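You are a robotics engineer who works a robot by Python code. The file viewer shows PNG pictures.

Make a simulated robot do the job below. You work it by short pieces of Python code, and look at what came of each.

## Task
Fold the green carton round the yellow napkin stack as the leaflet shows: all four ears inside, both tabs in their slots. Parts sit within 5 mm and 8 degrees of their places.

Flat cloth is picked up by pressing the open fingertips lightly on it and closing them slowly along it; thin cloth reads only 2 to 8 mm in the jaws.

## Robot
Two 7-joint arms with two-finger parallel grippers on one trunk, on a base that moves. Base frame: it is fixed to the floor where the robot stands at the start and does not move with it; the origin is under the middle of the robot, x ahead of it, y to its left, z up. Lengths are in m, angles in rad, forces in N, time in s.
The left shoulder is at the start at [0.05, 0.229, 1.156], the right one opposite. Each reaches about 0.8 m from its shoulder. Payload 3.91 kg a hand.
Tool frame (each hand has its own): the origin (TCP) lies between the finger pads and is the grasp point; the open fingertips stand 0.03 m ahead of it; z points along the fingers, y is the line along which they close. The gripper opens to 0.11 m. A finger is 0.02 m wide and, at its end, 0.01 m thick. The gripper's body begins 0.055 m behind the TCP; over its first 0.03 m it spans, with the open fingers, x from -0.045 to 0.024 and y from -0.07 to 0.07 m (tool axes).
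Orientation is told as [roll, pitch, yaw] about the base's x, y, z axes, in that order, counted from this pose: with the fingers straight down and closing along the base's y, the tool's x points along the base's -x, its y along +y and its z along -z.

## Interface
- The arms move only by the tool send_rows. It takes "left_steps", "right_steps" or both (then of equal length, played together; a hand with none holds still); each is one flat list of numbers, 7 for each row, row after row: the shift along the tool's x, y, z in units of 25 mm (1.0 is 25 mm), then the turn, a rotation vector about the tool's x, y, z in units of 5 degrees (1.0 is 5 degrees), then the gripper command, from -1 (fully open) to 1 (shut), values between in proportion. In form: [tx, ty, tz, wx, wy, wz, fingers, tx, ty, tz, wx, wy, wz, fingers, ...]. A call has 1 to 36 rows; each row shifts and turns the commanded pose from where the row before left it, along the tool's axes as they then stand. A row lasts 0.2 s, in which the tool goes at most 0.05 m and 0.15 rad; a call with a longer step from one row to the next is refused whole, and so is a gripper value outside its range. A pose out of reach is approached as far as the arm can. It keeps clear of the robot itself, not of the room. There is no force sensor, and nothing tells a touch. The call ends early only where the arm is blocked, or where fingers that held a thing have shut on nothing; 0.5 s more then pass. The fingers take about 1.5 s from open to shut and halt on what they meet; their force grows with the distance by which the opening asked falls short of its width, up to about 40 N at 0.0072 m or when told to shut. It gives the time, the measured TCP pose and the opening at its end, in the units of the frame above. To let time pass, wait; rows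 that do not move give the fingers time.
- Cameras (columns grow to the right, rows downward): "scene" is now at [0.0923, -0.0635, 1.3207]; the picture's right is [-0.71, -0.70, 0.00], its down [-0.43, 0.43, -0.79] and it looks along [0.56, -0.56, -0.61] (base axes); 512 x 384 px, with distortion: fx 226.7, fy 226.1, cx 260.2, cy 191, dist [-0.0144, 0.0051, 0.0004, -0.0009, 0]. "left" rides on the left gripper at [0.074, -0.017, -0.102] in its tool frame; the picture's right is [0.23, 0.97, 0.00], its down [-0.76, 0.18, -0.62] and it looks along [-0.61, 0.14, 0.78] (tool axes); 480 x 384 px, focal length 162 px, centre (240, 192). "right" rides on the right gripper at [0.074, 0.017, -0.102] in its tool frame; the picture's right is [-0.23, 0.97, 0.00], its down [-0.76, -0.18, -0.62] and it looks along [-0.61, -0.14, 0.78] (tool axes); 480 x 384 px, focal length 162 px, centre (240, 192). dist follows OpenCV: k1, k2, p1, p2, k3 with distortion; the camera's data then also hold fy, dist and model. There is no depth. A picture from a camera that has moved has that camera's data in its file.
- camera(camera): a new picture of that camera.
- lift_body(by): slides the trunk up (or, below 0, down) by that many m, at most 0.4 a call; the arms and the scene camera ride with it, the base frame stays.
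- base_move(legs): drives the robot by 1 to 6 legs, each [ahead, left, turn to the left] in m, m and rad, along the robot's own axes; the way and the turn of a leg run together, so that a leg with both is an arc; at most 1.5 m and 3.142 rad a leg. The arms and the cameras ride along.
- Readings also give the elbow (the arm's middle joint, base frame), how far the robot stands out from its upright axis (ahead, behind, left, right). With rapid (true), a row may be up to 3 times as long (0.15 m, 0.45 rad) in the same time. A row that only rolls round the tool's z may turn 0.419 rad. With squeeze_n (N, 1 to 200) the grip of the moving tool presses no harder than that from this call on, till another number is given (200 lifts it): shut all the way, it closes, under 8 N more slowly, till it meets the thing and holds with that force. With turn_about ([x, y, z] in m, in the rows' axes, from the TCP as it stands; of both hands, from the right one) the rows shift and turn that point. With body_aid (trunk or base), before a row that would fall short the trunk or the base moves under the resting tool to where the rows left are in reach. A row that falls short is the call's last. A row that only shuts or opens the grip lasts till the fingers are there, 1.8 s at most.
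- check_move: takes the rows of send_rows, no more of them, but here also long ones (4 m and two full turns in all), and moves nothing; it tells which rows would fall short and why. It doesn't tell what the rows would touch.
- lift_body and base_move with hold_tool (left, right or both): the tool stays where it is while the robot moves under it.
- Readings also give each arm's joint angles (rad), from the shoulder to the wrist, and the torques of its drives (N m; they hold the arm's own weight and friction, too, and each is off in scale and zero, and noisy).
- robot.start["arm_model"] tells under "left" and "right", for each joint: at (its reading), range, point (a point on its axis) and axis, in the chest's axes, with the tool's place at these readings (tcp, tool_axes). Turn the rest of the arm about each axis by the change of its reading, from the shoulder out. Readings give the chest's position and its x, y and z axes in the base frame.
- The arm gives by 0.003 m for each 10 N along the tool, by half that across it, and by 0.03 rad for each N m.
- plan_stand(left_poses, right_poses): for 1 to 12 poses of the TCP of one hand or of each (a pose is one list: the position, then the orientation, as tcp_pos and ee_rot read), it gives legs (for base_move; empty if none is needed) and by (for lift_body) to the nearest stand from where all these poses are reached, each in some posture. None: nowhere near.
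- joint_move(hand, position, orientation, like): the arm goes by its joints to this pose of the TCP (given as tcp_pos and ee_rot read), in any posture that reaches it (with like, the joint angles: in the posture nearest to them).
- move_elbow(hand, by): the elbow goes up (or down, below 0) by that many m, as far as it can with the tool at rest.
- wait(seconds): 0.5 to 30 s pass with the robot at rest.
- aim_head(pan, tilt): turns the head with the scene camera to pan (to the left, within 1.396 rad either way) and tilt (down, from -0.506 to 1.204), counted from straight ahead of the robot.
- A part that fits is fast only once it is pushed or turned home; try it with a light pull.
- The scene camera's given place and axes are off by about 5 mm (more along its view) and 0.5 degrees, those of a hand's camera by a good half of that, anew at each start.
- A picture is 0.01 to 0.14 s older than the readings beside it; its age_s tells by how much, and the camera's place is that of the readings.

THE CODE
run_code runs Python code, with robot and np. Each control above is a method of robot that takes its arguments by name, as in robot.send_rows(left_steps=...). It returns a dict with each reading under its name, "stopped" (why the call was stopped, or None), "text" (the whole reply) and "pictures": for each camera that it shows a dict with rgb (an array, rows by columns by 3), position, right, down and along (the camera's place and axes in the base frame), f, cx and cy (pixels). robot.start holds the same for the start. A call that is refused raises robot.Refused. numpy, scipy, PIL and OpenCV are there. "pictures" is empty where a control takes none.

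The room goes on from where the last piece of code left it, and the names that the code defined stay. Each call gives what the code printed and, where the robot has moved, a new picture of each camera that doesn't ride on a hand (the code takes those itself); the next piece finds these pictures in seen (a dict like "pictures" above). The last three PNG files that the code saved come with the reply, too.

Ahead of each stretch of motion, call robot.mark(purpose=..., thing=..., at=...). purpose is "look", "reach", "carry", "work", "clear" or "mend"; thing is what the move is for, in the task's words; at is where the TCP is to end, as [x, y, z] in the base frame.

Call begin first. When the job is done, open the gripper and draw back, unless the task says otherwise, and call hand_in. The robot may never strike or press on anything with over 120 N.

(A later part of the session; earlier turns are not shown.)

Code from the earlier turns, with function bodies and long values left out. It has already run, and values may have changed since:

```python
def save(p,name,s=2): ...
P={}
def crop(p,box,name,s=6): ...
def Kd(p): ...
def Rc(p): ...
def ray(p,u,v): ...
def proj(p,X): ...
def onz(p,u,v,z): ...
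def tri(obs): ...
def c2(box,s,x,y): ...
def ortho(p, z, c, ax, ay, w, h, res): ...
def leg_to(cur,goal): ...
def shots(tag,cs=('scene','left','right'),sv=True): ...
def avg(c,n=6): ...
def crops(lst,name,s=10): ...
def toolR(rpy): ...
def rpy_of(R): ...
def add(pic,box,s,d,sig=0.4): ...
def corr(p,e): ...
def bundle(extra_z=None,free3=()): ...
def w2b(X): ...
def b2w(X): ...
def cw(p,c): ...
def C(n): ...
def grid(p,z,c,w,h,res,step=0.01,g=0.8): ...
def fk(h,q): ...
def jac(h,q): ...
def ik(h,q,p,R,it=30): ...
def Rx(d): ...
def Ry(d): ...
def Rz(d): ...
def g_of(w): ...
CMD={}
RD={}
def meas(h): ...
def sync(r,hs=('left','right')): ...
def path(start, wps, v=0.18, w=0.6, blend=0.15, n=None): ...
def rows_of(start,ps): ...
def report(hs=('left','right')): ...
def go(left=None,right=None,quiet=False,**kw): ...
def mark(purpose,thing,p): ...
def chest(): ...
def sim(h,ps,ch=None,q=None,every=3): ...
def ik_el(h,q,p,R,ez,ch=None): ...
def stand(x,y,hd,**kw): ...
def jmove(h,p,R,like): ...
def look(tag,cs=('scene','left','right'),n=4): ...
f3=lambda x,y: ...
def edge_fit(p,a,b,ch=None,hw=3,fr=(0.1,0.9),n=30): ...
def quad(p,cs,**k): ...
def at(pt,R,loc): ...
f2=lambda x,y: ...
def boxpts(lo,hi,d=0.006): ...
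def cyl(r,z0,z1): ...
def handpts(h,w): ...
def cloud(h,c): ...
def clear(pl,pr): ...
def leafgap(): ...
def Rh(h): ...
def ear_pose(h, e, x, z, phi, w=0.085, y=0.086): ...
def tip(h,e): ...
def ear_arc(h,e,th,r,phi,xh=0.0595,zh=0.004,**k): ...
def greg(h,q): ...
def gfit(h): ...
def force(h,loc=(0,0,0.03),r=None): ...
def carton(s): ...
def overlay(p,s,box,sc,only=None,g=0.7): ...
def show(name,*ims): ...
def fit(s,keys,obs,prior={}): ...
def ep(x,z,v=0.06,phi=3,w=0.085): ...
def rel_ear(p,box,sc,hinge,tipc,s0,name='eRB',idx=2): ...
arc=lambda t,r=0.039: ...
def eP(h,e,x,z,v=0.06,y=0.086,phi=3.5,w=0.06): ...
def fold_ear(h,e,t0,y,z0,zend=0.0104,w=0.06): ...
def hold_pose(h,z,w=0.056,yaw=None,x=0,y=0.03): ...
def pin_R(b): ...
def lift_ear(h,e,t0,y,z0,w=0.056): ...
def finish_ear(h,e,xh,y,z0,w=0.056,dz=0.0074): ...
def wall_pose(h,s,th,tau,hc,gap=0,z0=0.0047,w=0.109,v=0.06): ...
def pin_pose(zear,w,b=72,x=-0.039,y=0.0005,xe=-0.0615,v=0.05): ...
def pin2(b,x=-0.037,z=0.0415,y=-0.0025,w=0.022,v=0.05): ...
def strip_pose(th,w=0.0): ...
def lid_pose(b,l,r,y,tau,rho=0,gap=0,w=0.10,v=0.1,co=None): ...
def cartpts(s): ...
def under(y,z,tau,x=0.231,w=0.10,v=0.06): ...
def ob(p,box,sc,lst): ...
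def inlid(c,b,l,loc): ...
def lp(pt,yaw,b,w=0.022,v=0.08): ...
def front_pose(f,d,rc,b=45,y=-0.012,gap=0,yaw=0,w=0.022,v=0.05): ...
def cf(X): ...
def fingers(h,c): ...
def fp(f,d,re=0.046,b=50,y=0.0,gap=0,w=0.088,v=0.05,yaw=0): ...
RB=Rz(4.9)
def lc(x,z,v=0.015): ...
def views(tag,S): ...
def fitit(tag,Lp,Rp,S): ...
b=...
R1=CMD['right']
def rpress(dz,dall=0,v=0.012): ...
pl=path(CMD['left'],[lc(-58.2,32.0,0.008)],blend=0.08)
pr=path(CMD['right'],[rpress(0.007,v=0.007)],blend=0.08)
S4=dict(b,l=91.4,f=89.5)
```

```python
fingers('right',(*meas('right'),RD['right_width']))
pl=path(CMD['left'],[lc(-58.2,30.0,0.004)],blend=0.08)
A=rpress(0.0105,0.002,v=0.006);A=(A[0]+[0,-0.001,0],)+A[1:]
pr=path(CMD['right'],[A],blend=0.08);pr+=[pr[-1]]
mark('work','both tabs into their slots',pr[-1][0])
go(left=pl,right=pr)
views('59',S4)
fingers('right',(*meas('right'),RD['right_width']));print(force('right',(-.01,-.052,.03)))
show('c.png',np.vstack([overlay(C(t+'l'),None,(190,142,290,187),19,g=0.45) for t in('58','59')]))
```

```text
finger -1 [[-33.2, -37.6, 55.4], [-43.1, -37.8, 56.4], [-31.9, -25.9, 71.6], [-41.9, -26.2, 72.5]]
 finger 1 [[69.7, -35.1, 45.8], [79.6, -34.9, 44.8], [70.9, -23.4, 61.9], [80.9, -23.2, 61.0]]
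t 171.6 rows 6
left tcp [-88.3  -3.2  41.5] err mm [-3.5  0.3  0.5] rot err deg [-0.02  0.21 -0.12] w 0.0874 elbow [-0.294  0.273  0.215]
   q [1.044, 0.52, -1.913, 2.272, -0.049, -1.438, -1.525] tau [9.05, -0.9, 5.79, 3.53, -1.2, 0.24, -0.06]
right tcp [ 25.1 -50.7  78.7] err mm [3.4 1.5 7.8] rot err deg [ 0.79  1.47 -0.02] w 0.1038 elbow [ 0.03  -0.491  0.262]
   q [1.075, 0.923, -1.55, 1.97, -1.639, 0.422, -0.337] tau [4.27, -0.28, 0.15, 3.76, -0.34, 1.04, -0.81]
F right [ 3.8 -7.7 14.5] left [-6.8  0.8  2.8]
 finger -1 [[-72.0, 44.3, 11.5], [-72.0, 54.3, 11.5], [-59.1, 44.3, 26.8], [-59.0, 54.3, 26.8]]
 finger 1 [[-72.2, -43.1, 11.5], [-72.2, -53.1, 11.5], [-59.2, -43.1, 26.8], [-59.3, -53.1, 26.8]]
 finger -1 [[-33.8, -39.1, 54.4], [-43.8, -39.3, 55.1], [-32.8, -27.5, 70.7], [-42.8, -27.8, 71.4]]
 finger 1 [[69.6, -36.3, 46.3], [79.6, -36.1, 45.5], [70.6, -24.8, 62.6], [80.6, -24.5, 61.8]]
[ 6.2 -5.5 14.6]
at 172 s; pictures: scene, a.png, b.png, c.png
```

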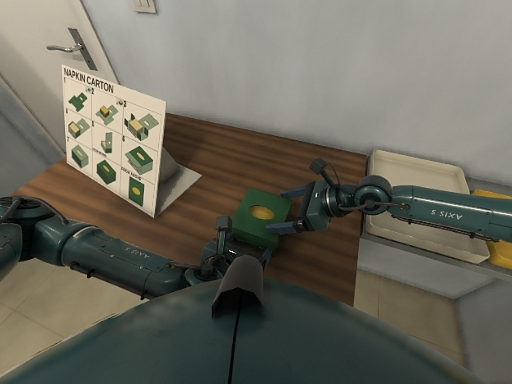

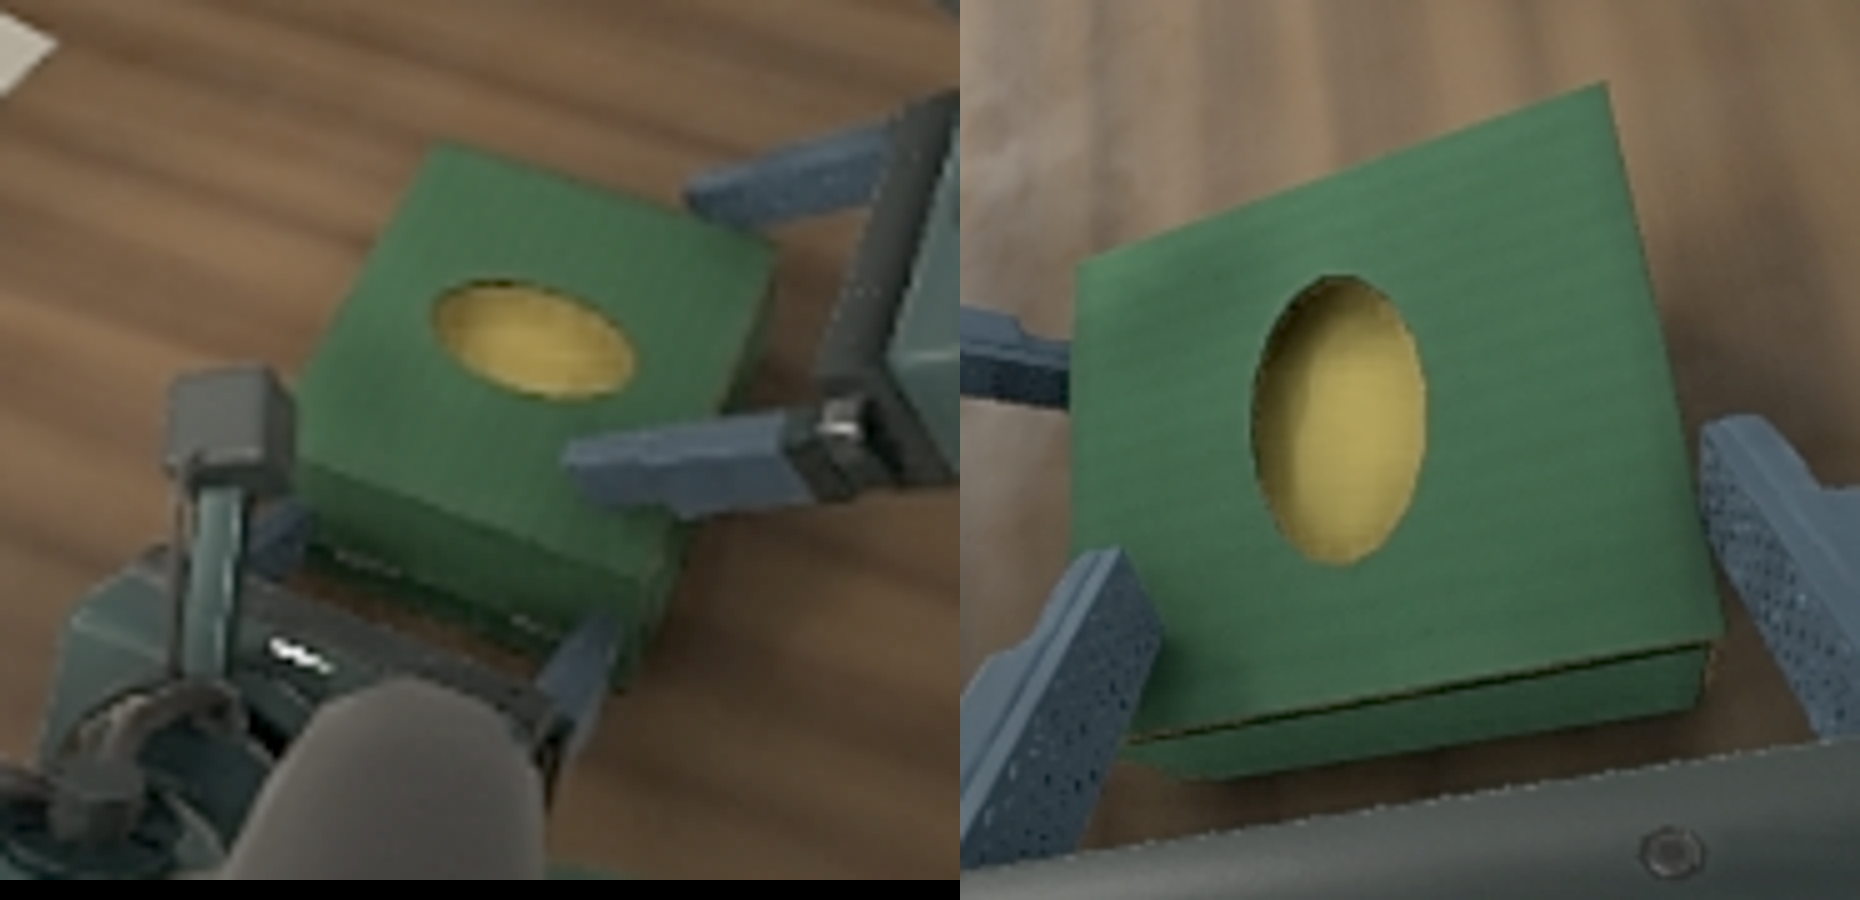

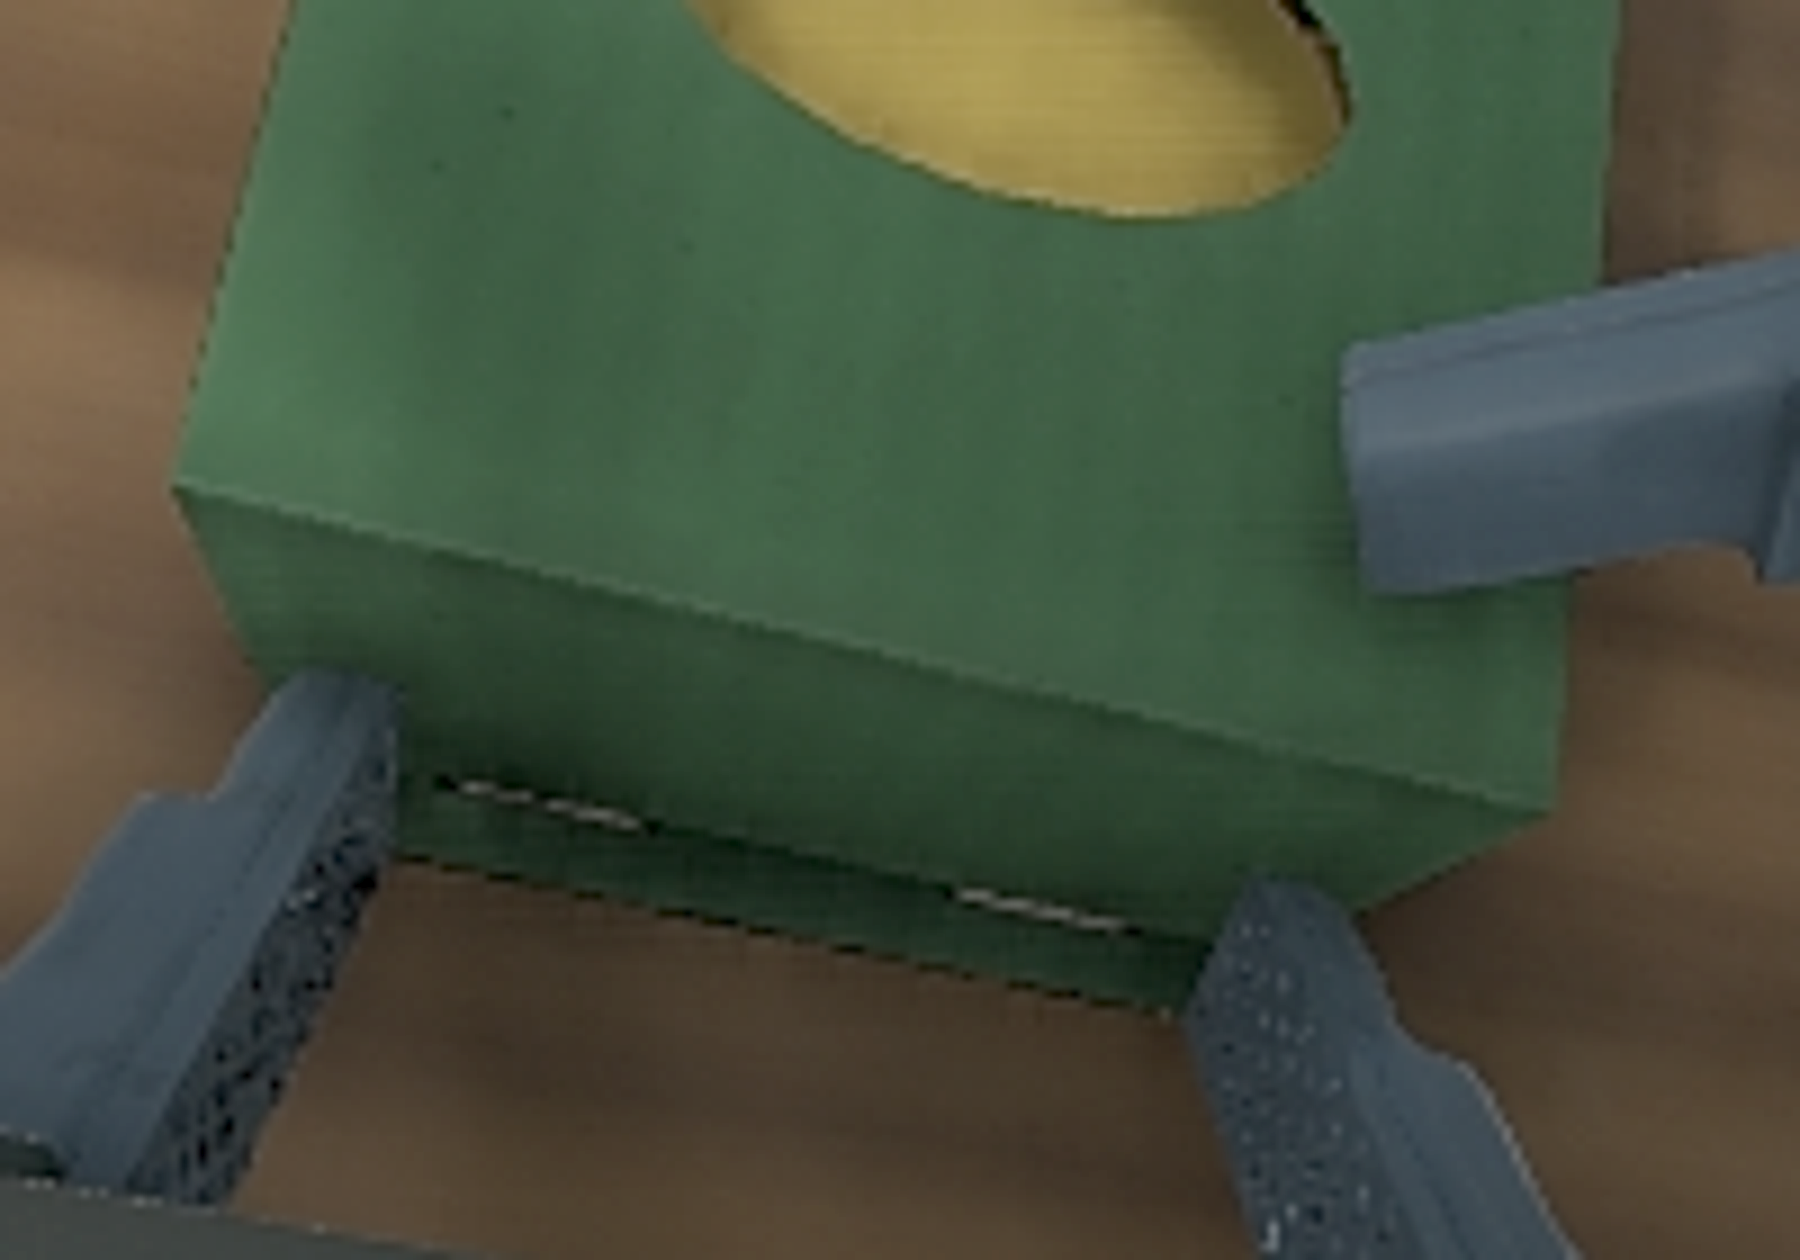

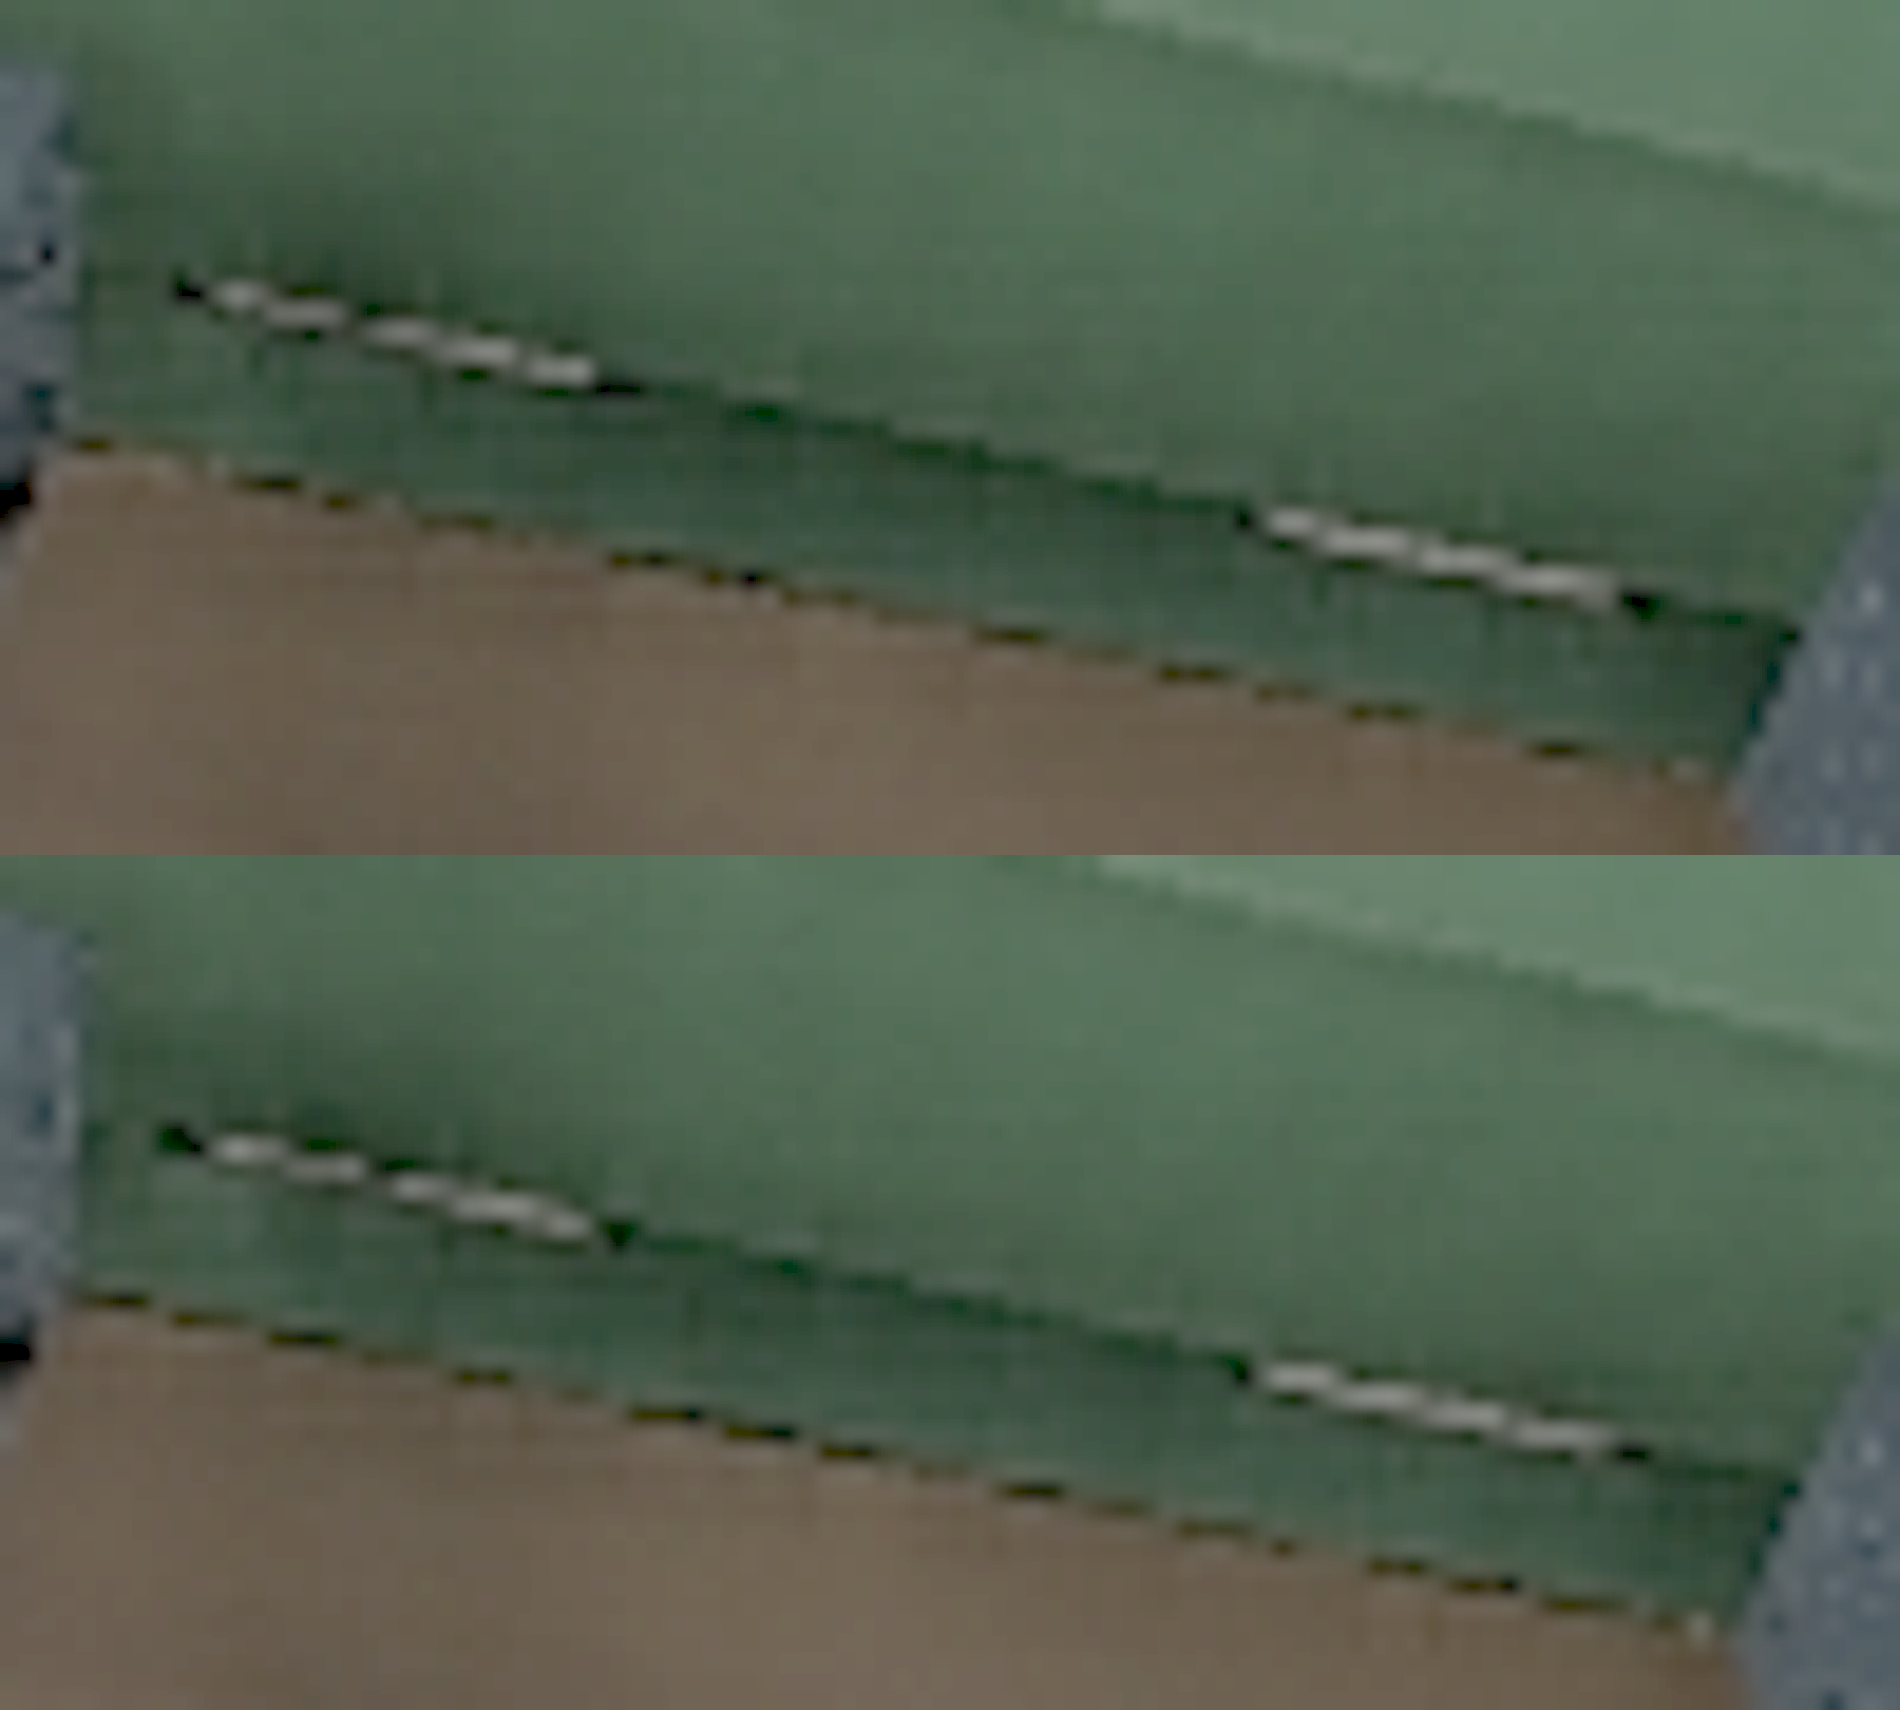

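```python
def prof(tag):
    g=P[tag]['rgb'].astype(float)
    out=[]
    for u0,u1,v0,sl in((203,219,158,0.215),(258,273,170,0.21),(228,250,163.5,0.21)):
        vs=np.arange(-5,15,0.5);M=np.array([[ [np.interp(v0+(u-u0)*sl+v,np.arange(384),g[:,u,c]) for c in range(3)] for v in vs] for u in range(u0,u1)]).mean(0)
        red=M[:,0];base=np.median(red[:6]);wh=np.clip(red-base,0,None)[4:20]
        rg=M[:,0];k=np.where((vs>5)&(rg>(rg[-3:].mean()+rg[20:24].mean())/2))[0][0]
        e=np.interp((rg[-3:].mean()+rg[20:24].mean())/2,rg[k-1:k+1],vs[k-1:k+1])
        out.append((round(wh.sum()*0.5/rg[-3:].mean(),2),round((wh*vs[4:20]).sum()/max(wh.sum(),1e-6),2),round(e,2)))
    print(tag,'(white amount, its row, lip edge row)',[tuple(map(float,o)) for o in out])
for t in('57bl','58l','59l'): prof(t)
pr=path(CMD['right'],[rpress(0.0,0,v=0.012)],blend=0.08)
pl=path(CMD['left'],[lc(-58.4,32.5,0.006),lc(-58.6,36.5,0.006)],blend=0.08)
mark('work','light pull on the tabs in their slots',pl[-1][0])
go(left=pl,right=pr)
views('60',S4);prof('60l')
show('c.png',np.vstack([overlay(C(t+'l'),None,(190,142,290,187),19,g=0.45) for t in('59','60')]))
```

```text
57bl (white amount, its row, lip edge row) [(1.73, -0.07, 10.83), (1.47, -0.25, 9.96), (0.04, -1.72, 10.47)]
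58l (white amount, its row, lip edge row) [(0.95, -0.31, 9.3), (1.28, -0.78, 8.67), (0.03, -2.2, 8.92)]
59l (white amount, its row, lip edge row) [(1.16, -0.12, 9.09), (1.1, -0.88, 8.59), (0.01, -2.54, 8.8)]
t 173.5 rows 8
left tcp [-87.1  -3.2  46.4] err mm [-1.9  0.4 -1.1] rot err deg [ 0.06  0.68 -0.27] w 0.0874 elbow [-0.291  0.275  0.216]
   q [1.054, 0.52, -1.904, 2.286, -0.026, -1.447, -1.536] tau [10.52, -1.62, 7.06, 4.09, -1.7, -0.15, 0.06]
right tcp [ 27.3 -51.1  79.3] err mm [ 2.3 -0.1  1.4] rot err deg [ 0.18 -0.71 -0.17] w 0.1032 elbow [ 0.031 -0.493  0.261]
   q [1.073, 0.918, -1.531, 1.941, -1.511, 0.463, -0.405] tau [8.71, 0.14, 4.13, 5.56, 0.61, 0.06, 0.07]
F right [ 5.7 -0.2  0.5] left [-5.4 -0.6 -1.6]
 finger -1 [[-70.9, 44.2, 16.4], [-70.9, 54.2, 16.4], [-57.9, 44.1, 31.5], [-57.8, 54.1, 31.5]]
 finger 1 [[-71.3, -43.2, 16.2], [-71.4, -53.2, 16.2], [-58.3, -43.3, 31.3], [-58.3, -53.3, 31.3]]
60l (white amount, its row, lip edge row) [(1.32, 0.5, 9.04), (1.33, 0.31, 8.87), (0.07, -1.35, 10.21)]
at 174 s; pictures: scene, a.png, b.png, c.png
```

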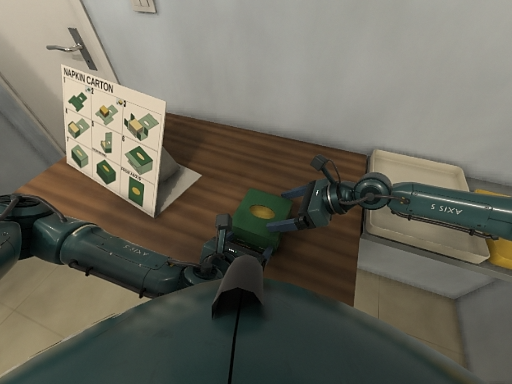

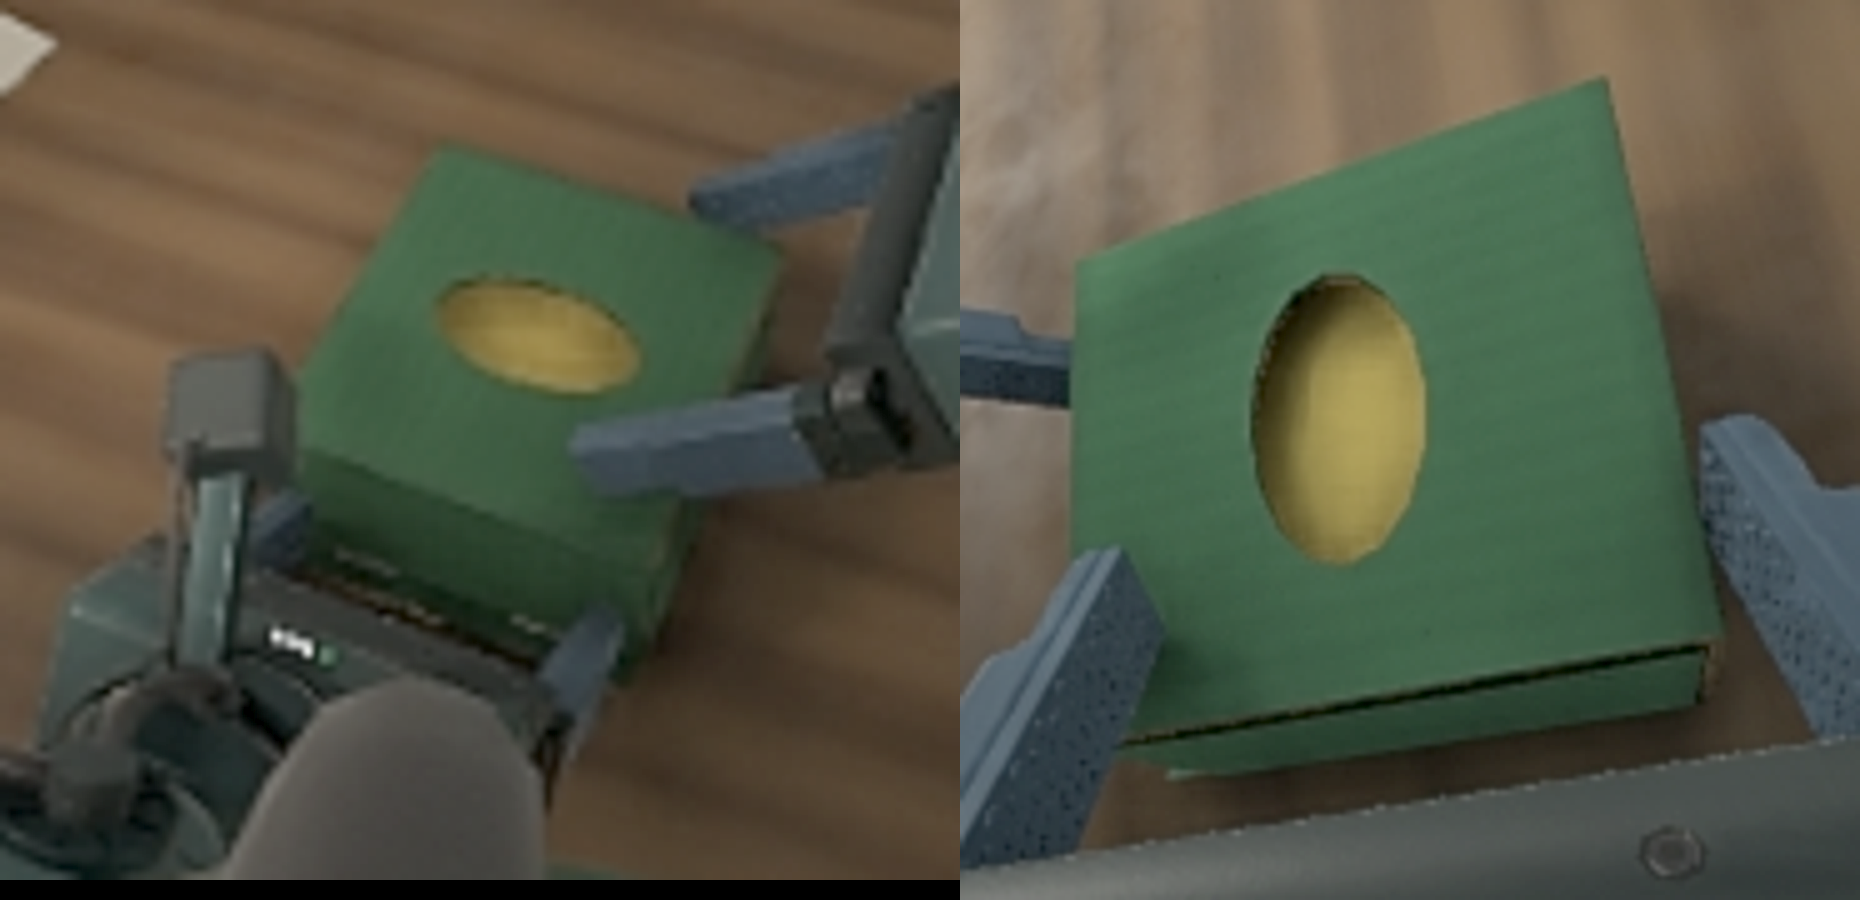

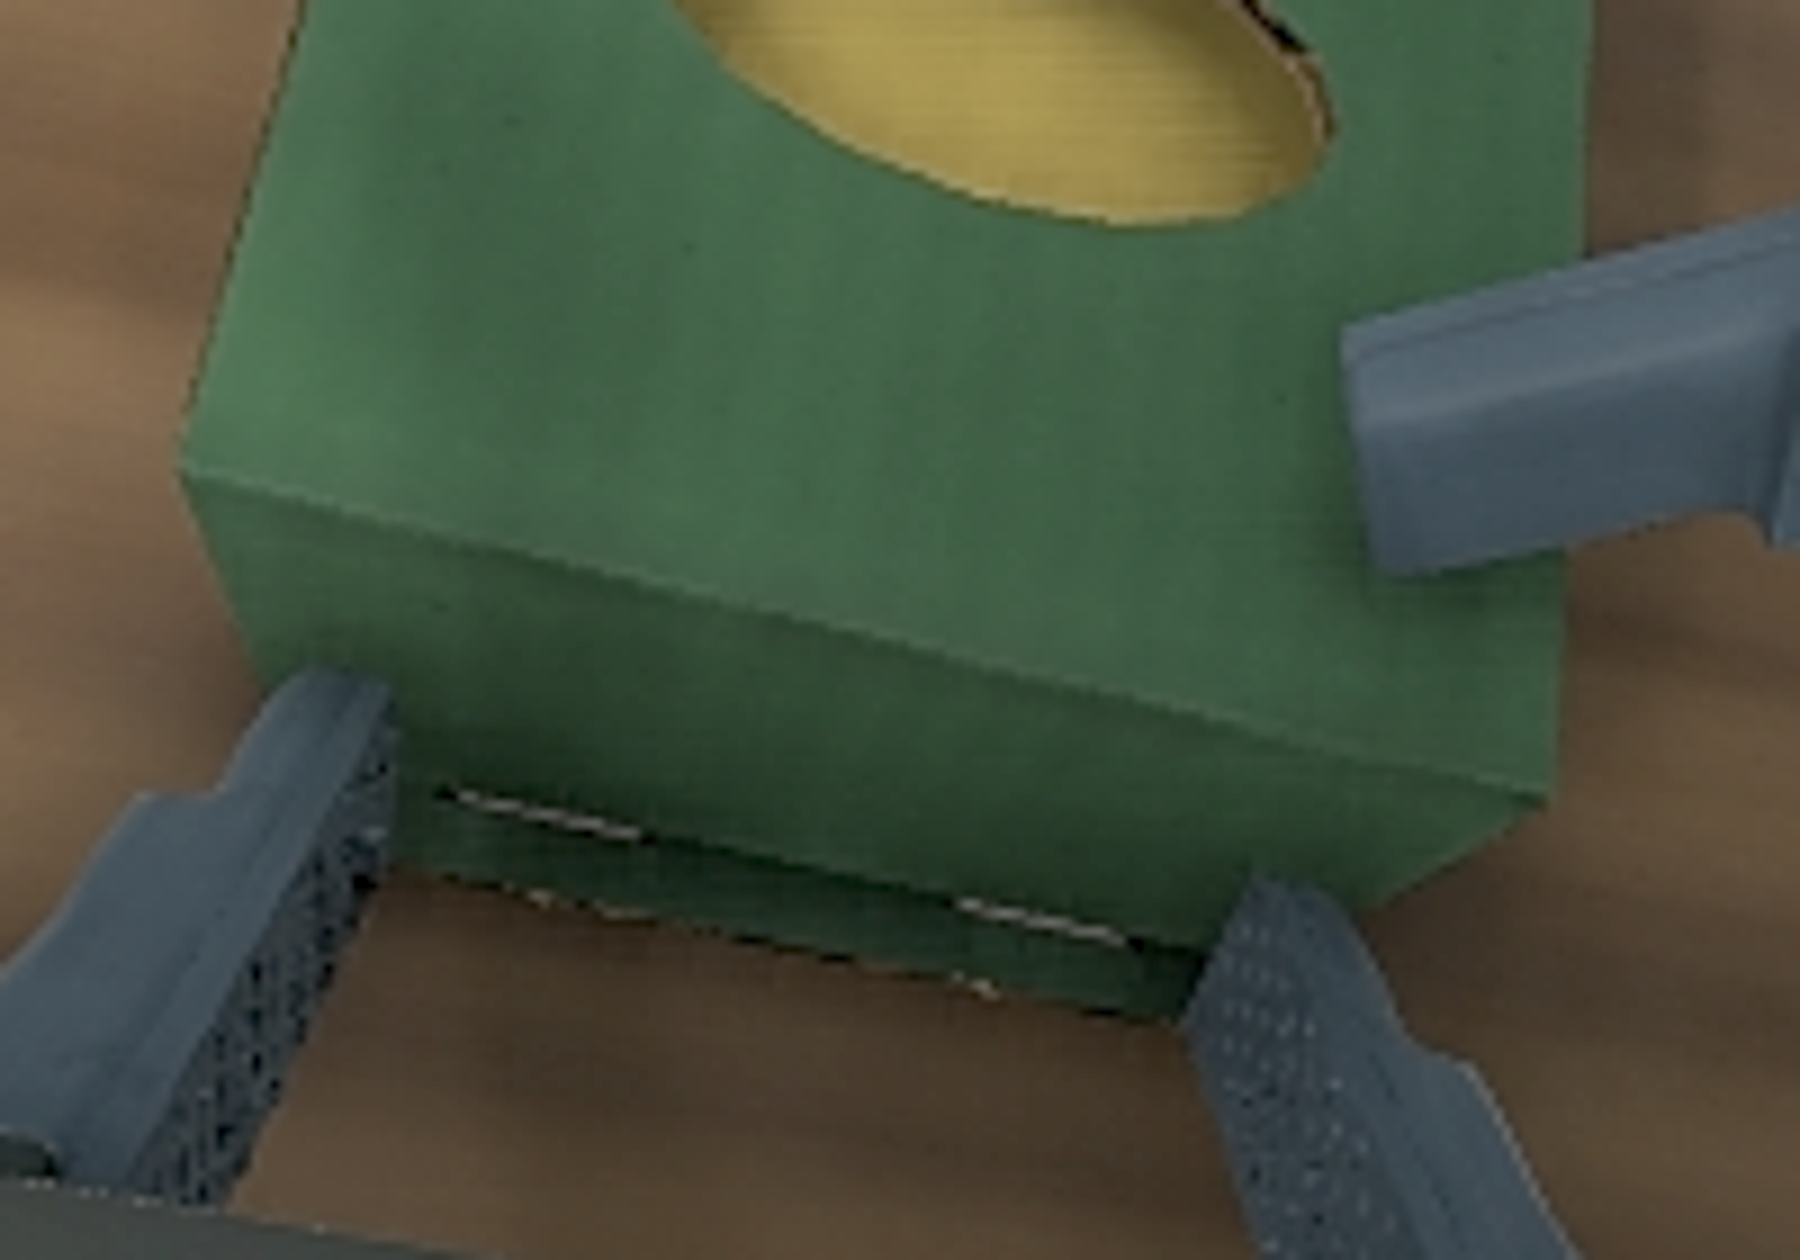

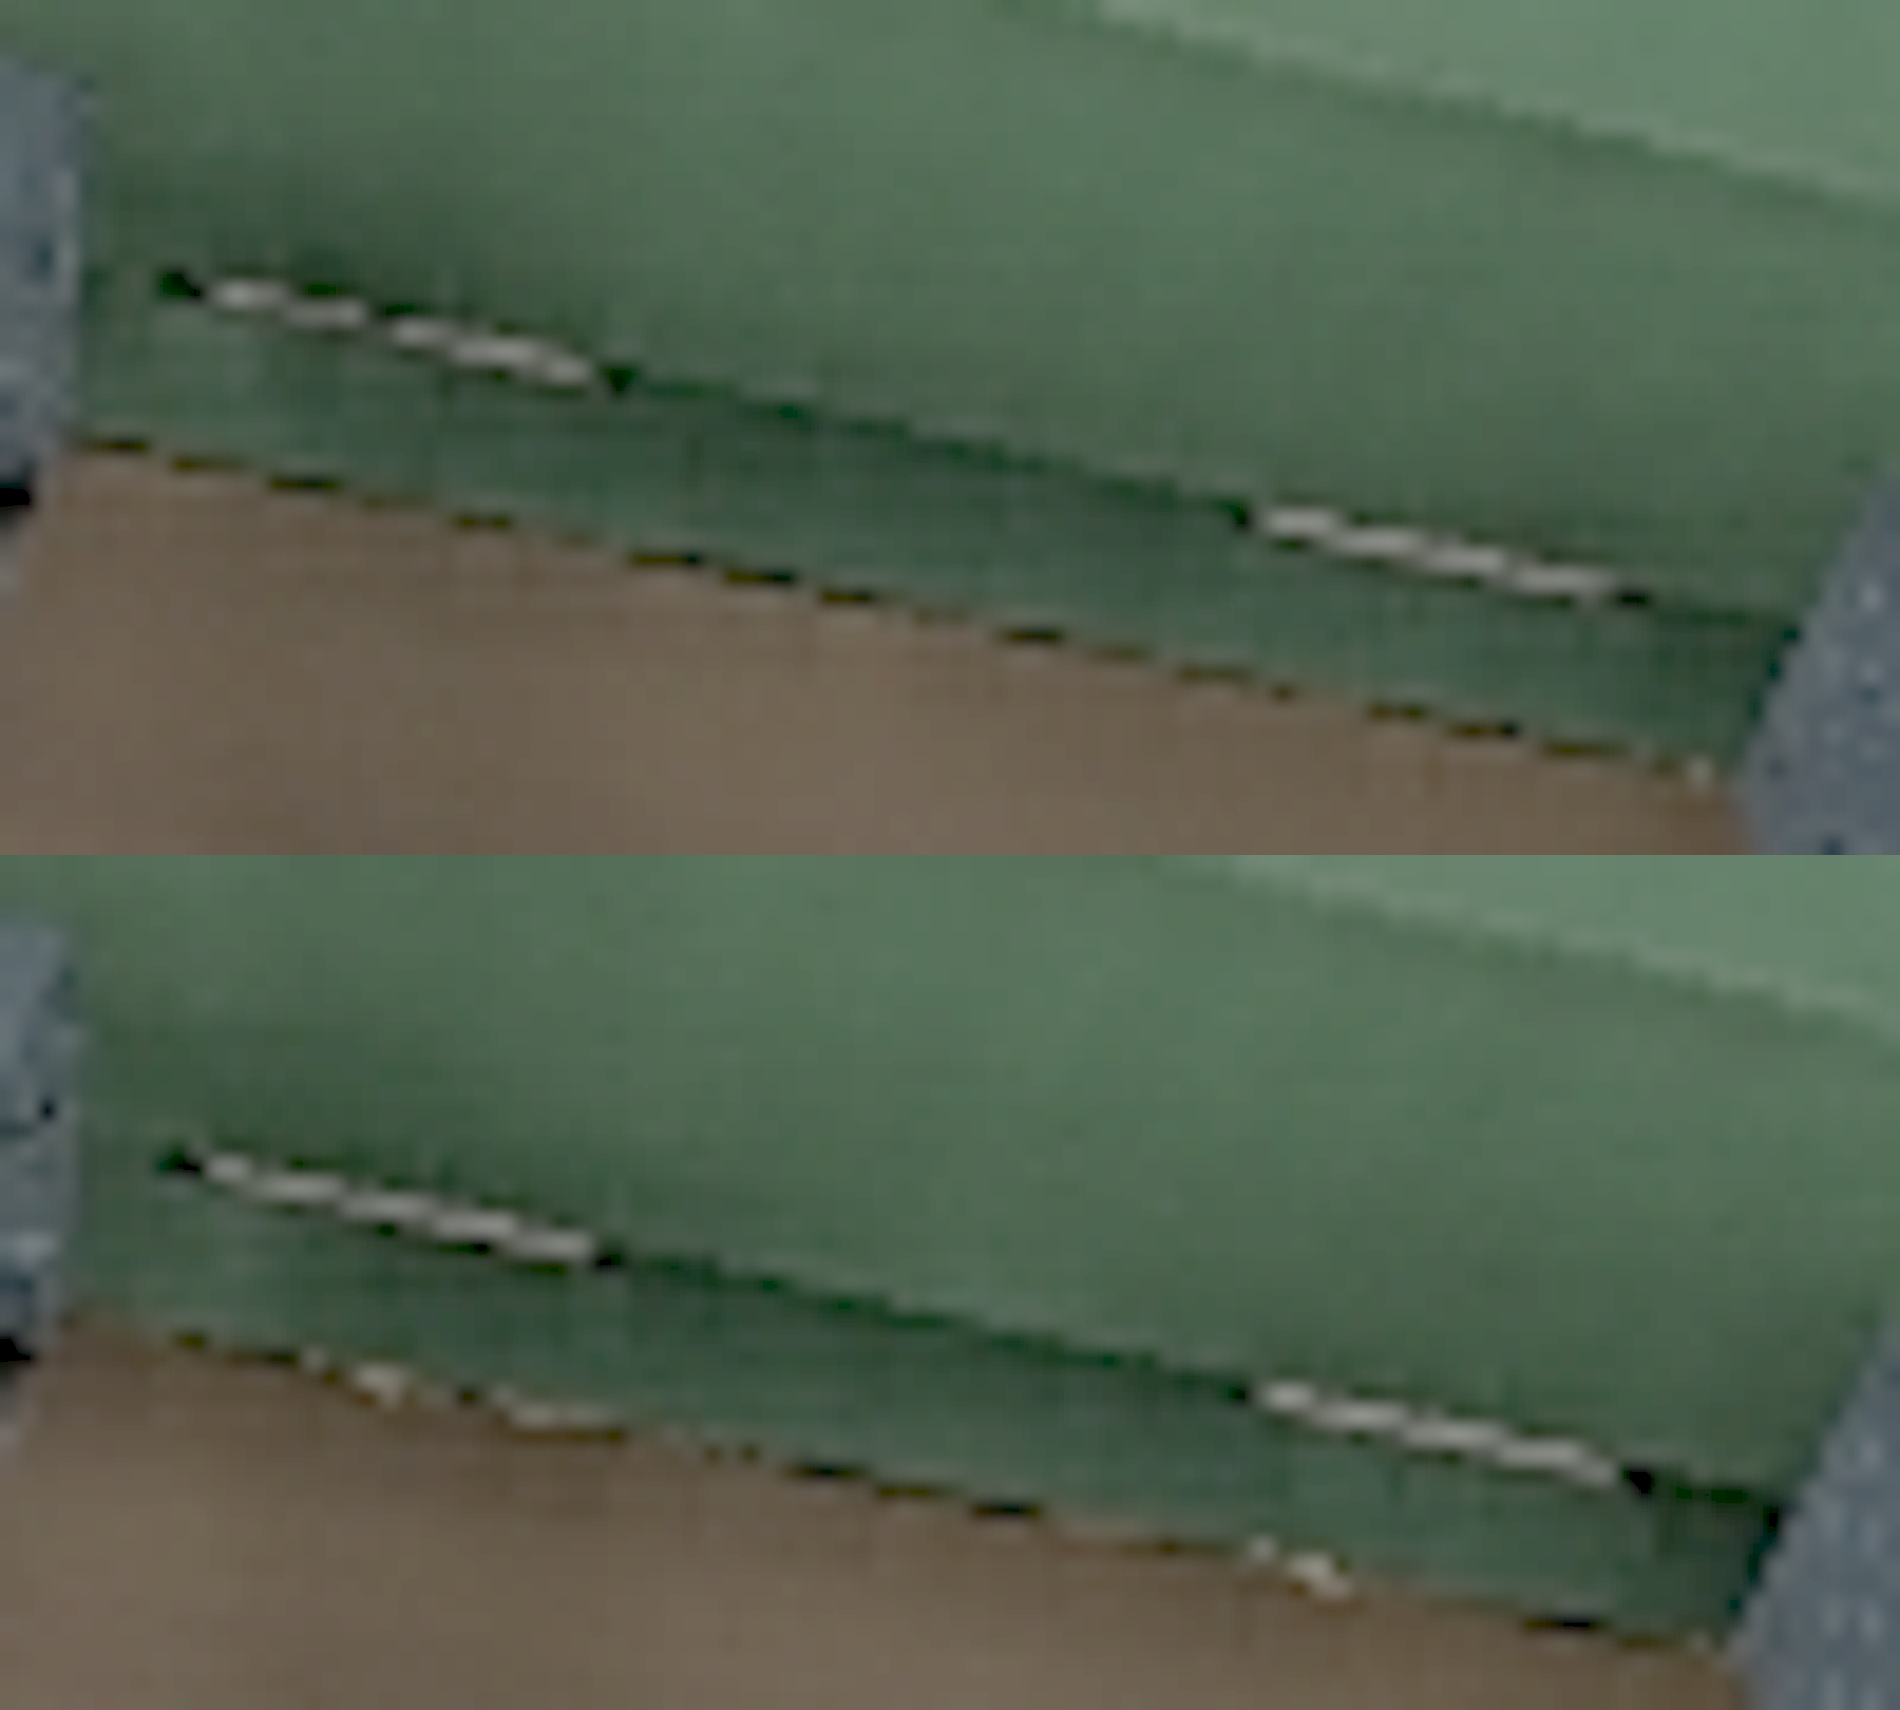

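```python
A=lc(-84,52,0.06);A=(A[0],A[1],0.11,0.06)
pl=path(CMD['left'],[lc(-59,33,0.012),lc(-67,32.8,0.02),lc(-72,35,0.04),A],blend=0.08)
p,R,w=CMD['right']
pr=[CMD['right']]*3+path(CMD['right'],[(p+R[:,1]*0.004+[0,0,0.002],R,0.11,0.02),(p+R[:,1]*0.005+[0,-0.012,0.028],R,0.11,0.06),(p+R[:,1]*0.005+[0,-0.06,0.05],R,0.11,0.1)],blend=0.1)
clear(pl,pr)
mark('clear','green carton',pr[-1][0])
go(left=pl,right=pr)
look('61',n=8)
S5=dict(S4,b=90,l=90,f=90,wL=90,wR=90,x=2,y=4)
show('a.png',overlay(C('61s'),None,(195,170,315,280),8),overlay(C('61s'),S5,(195,170,315,280),8))
show('b.png',overlay(C('61l'),None,(150,10,350,190),8))
show('c.png',overlay(C('61r'),None,(140,60,340,220),8))
```

```text
hand-hand mm [28 30 32 34 38 43 48 53 58 65 71 72] left-leaflet 0.204 lowest 0.0169 0.0428
every row is in reach
t 176.2 rows 12
left tcp [-110.8   -5.7   62.9] err mm [-0.3  0.1 -0.1] rot err deg [-0.04  0.03 -0.1 ] w 0.1097 elbow [-0.294  0.277  0.217]
   q [1.061, 0.536, -1.925, 2.384, -0.049, -1.532, -1.52] tau [7.55, -1.33, 4.56, 5.52, -0.69, -0.07, -0.07]
right tcp [  30.2 -109.7  127.6] err mm [0.3 0.7 0.5] rot err deg [-0.25  0.19  0.46] w 0.1079 elbow [ 0.006 -0.548  0.294]
   q [1.089, 1.143, -1.433, 2.087, -1.306, 0.578, -0.541] tau [9.42, 2.81, 5.81, 2.26, 0.29, -0.29, -0.03]
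at 176 s; pictures: scene, a.png, b.png, c.png
```

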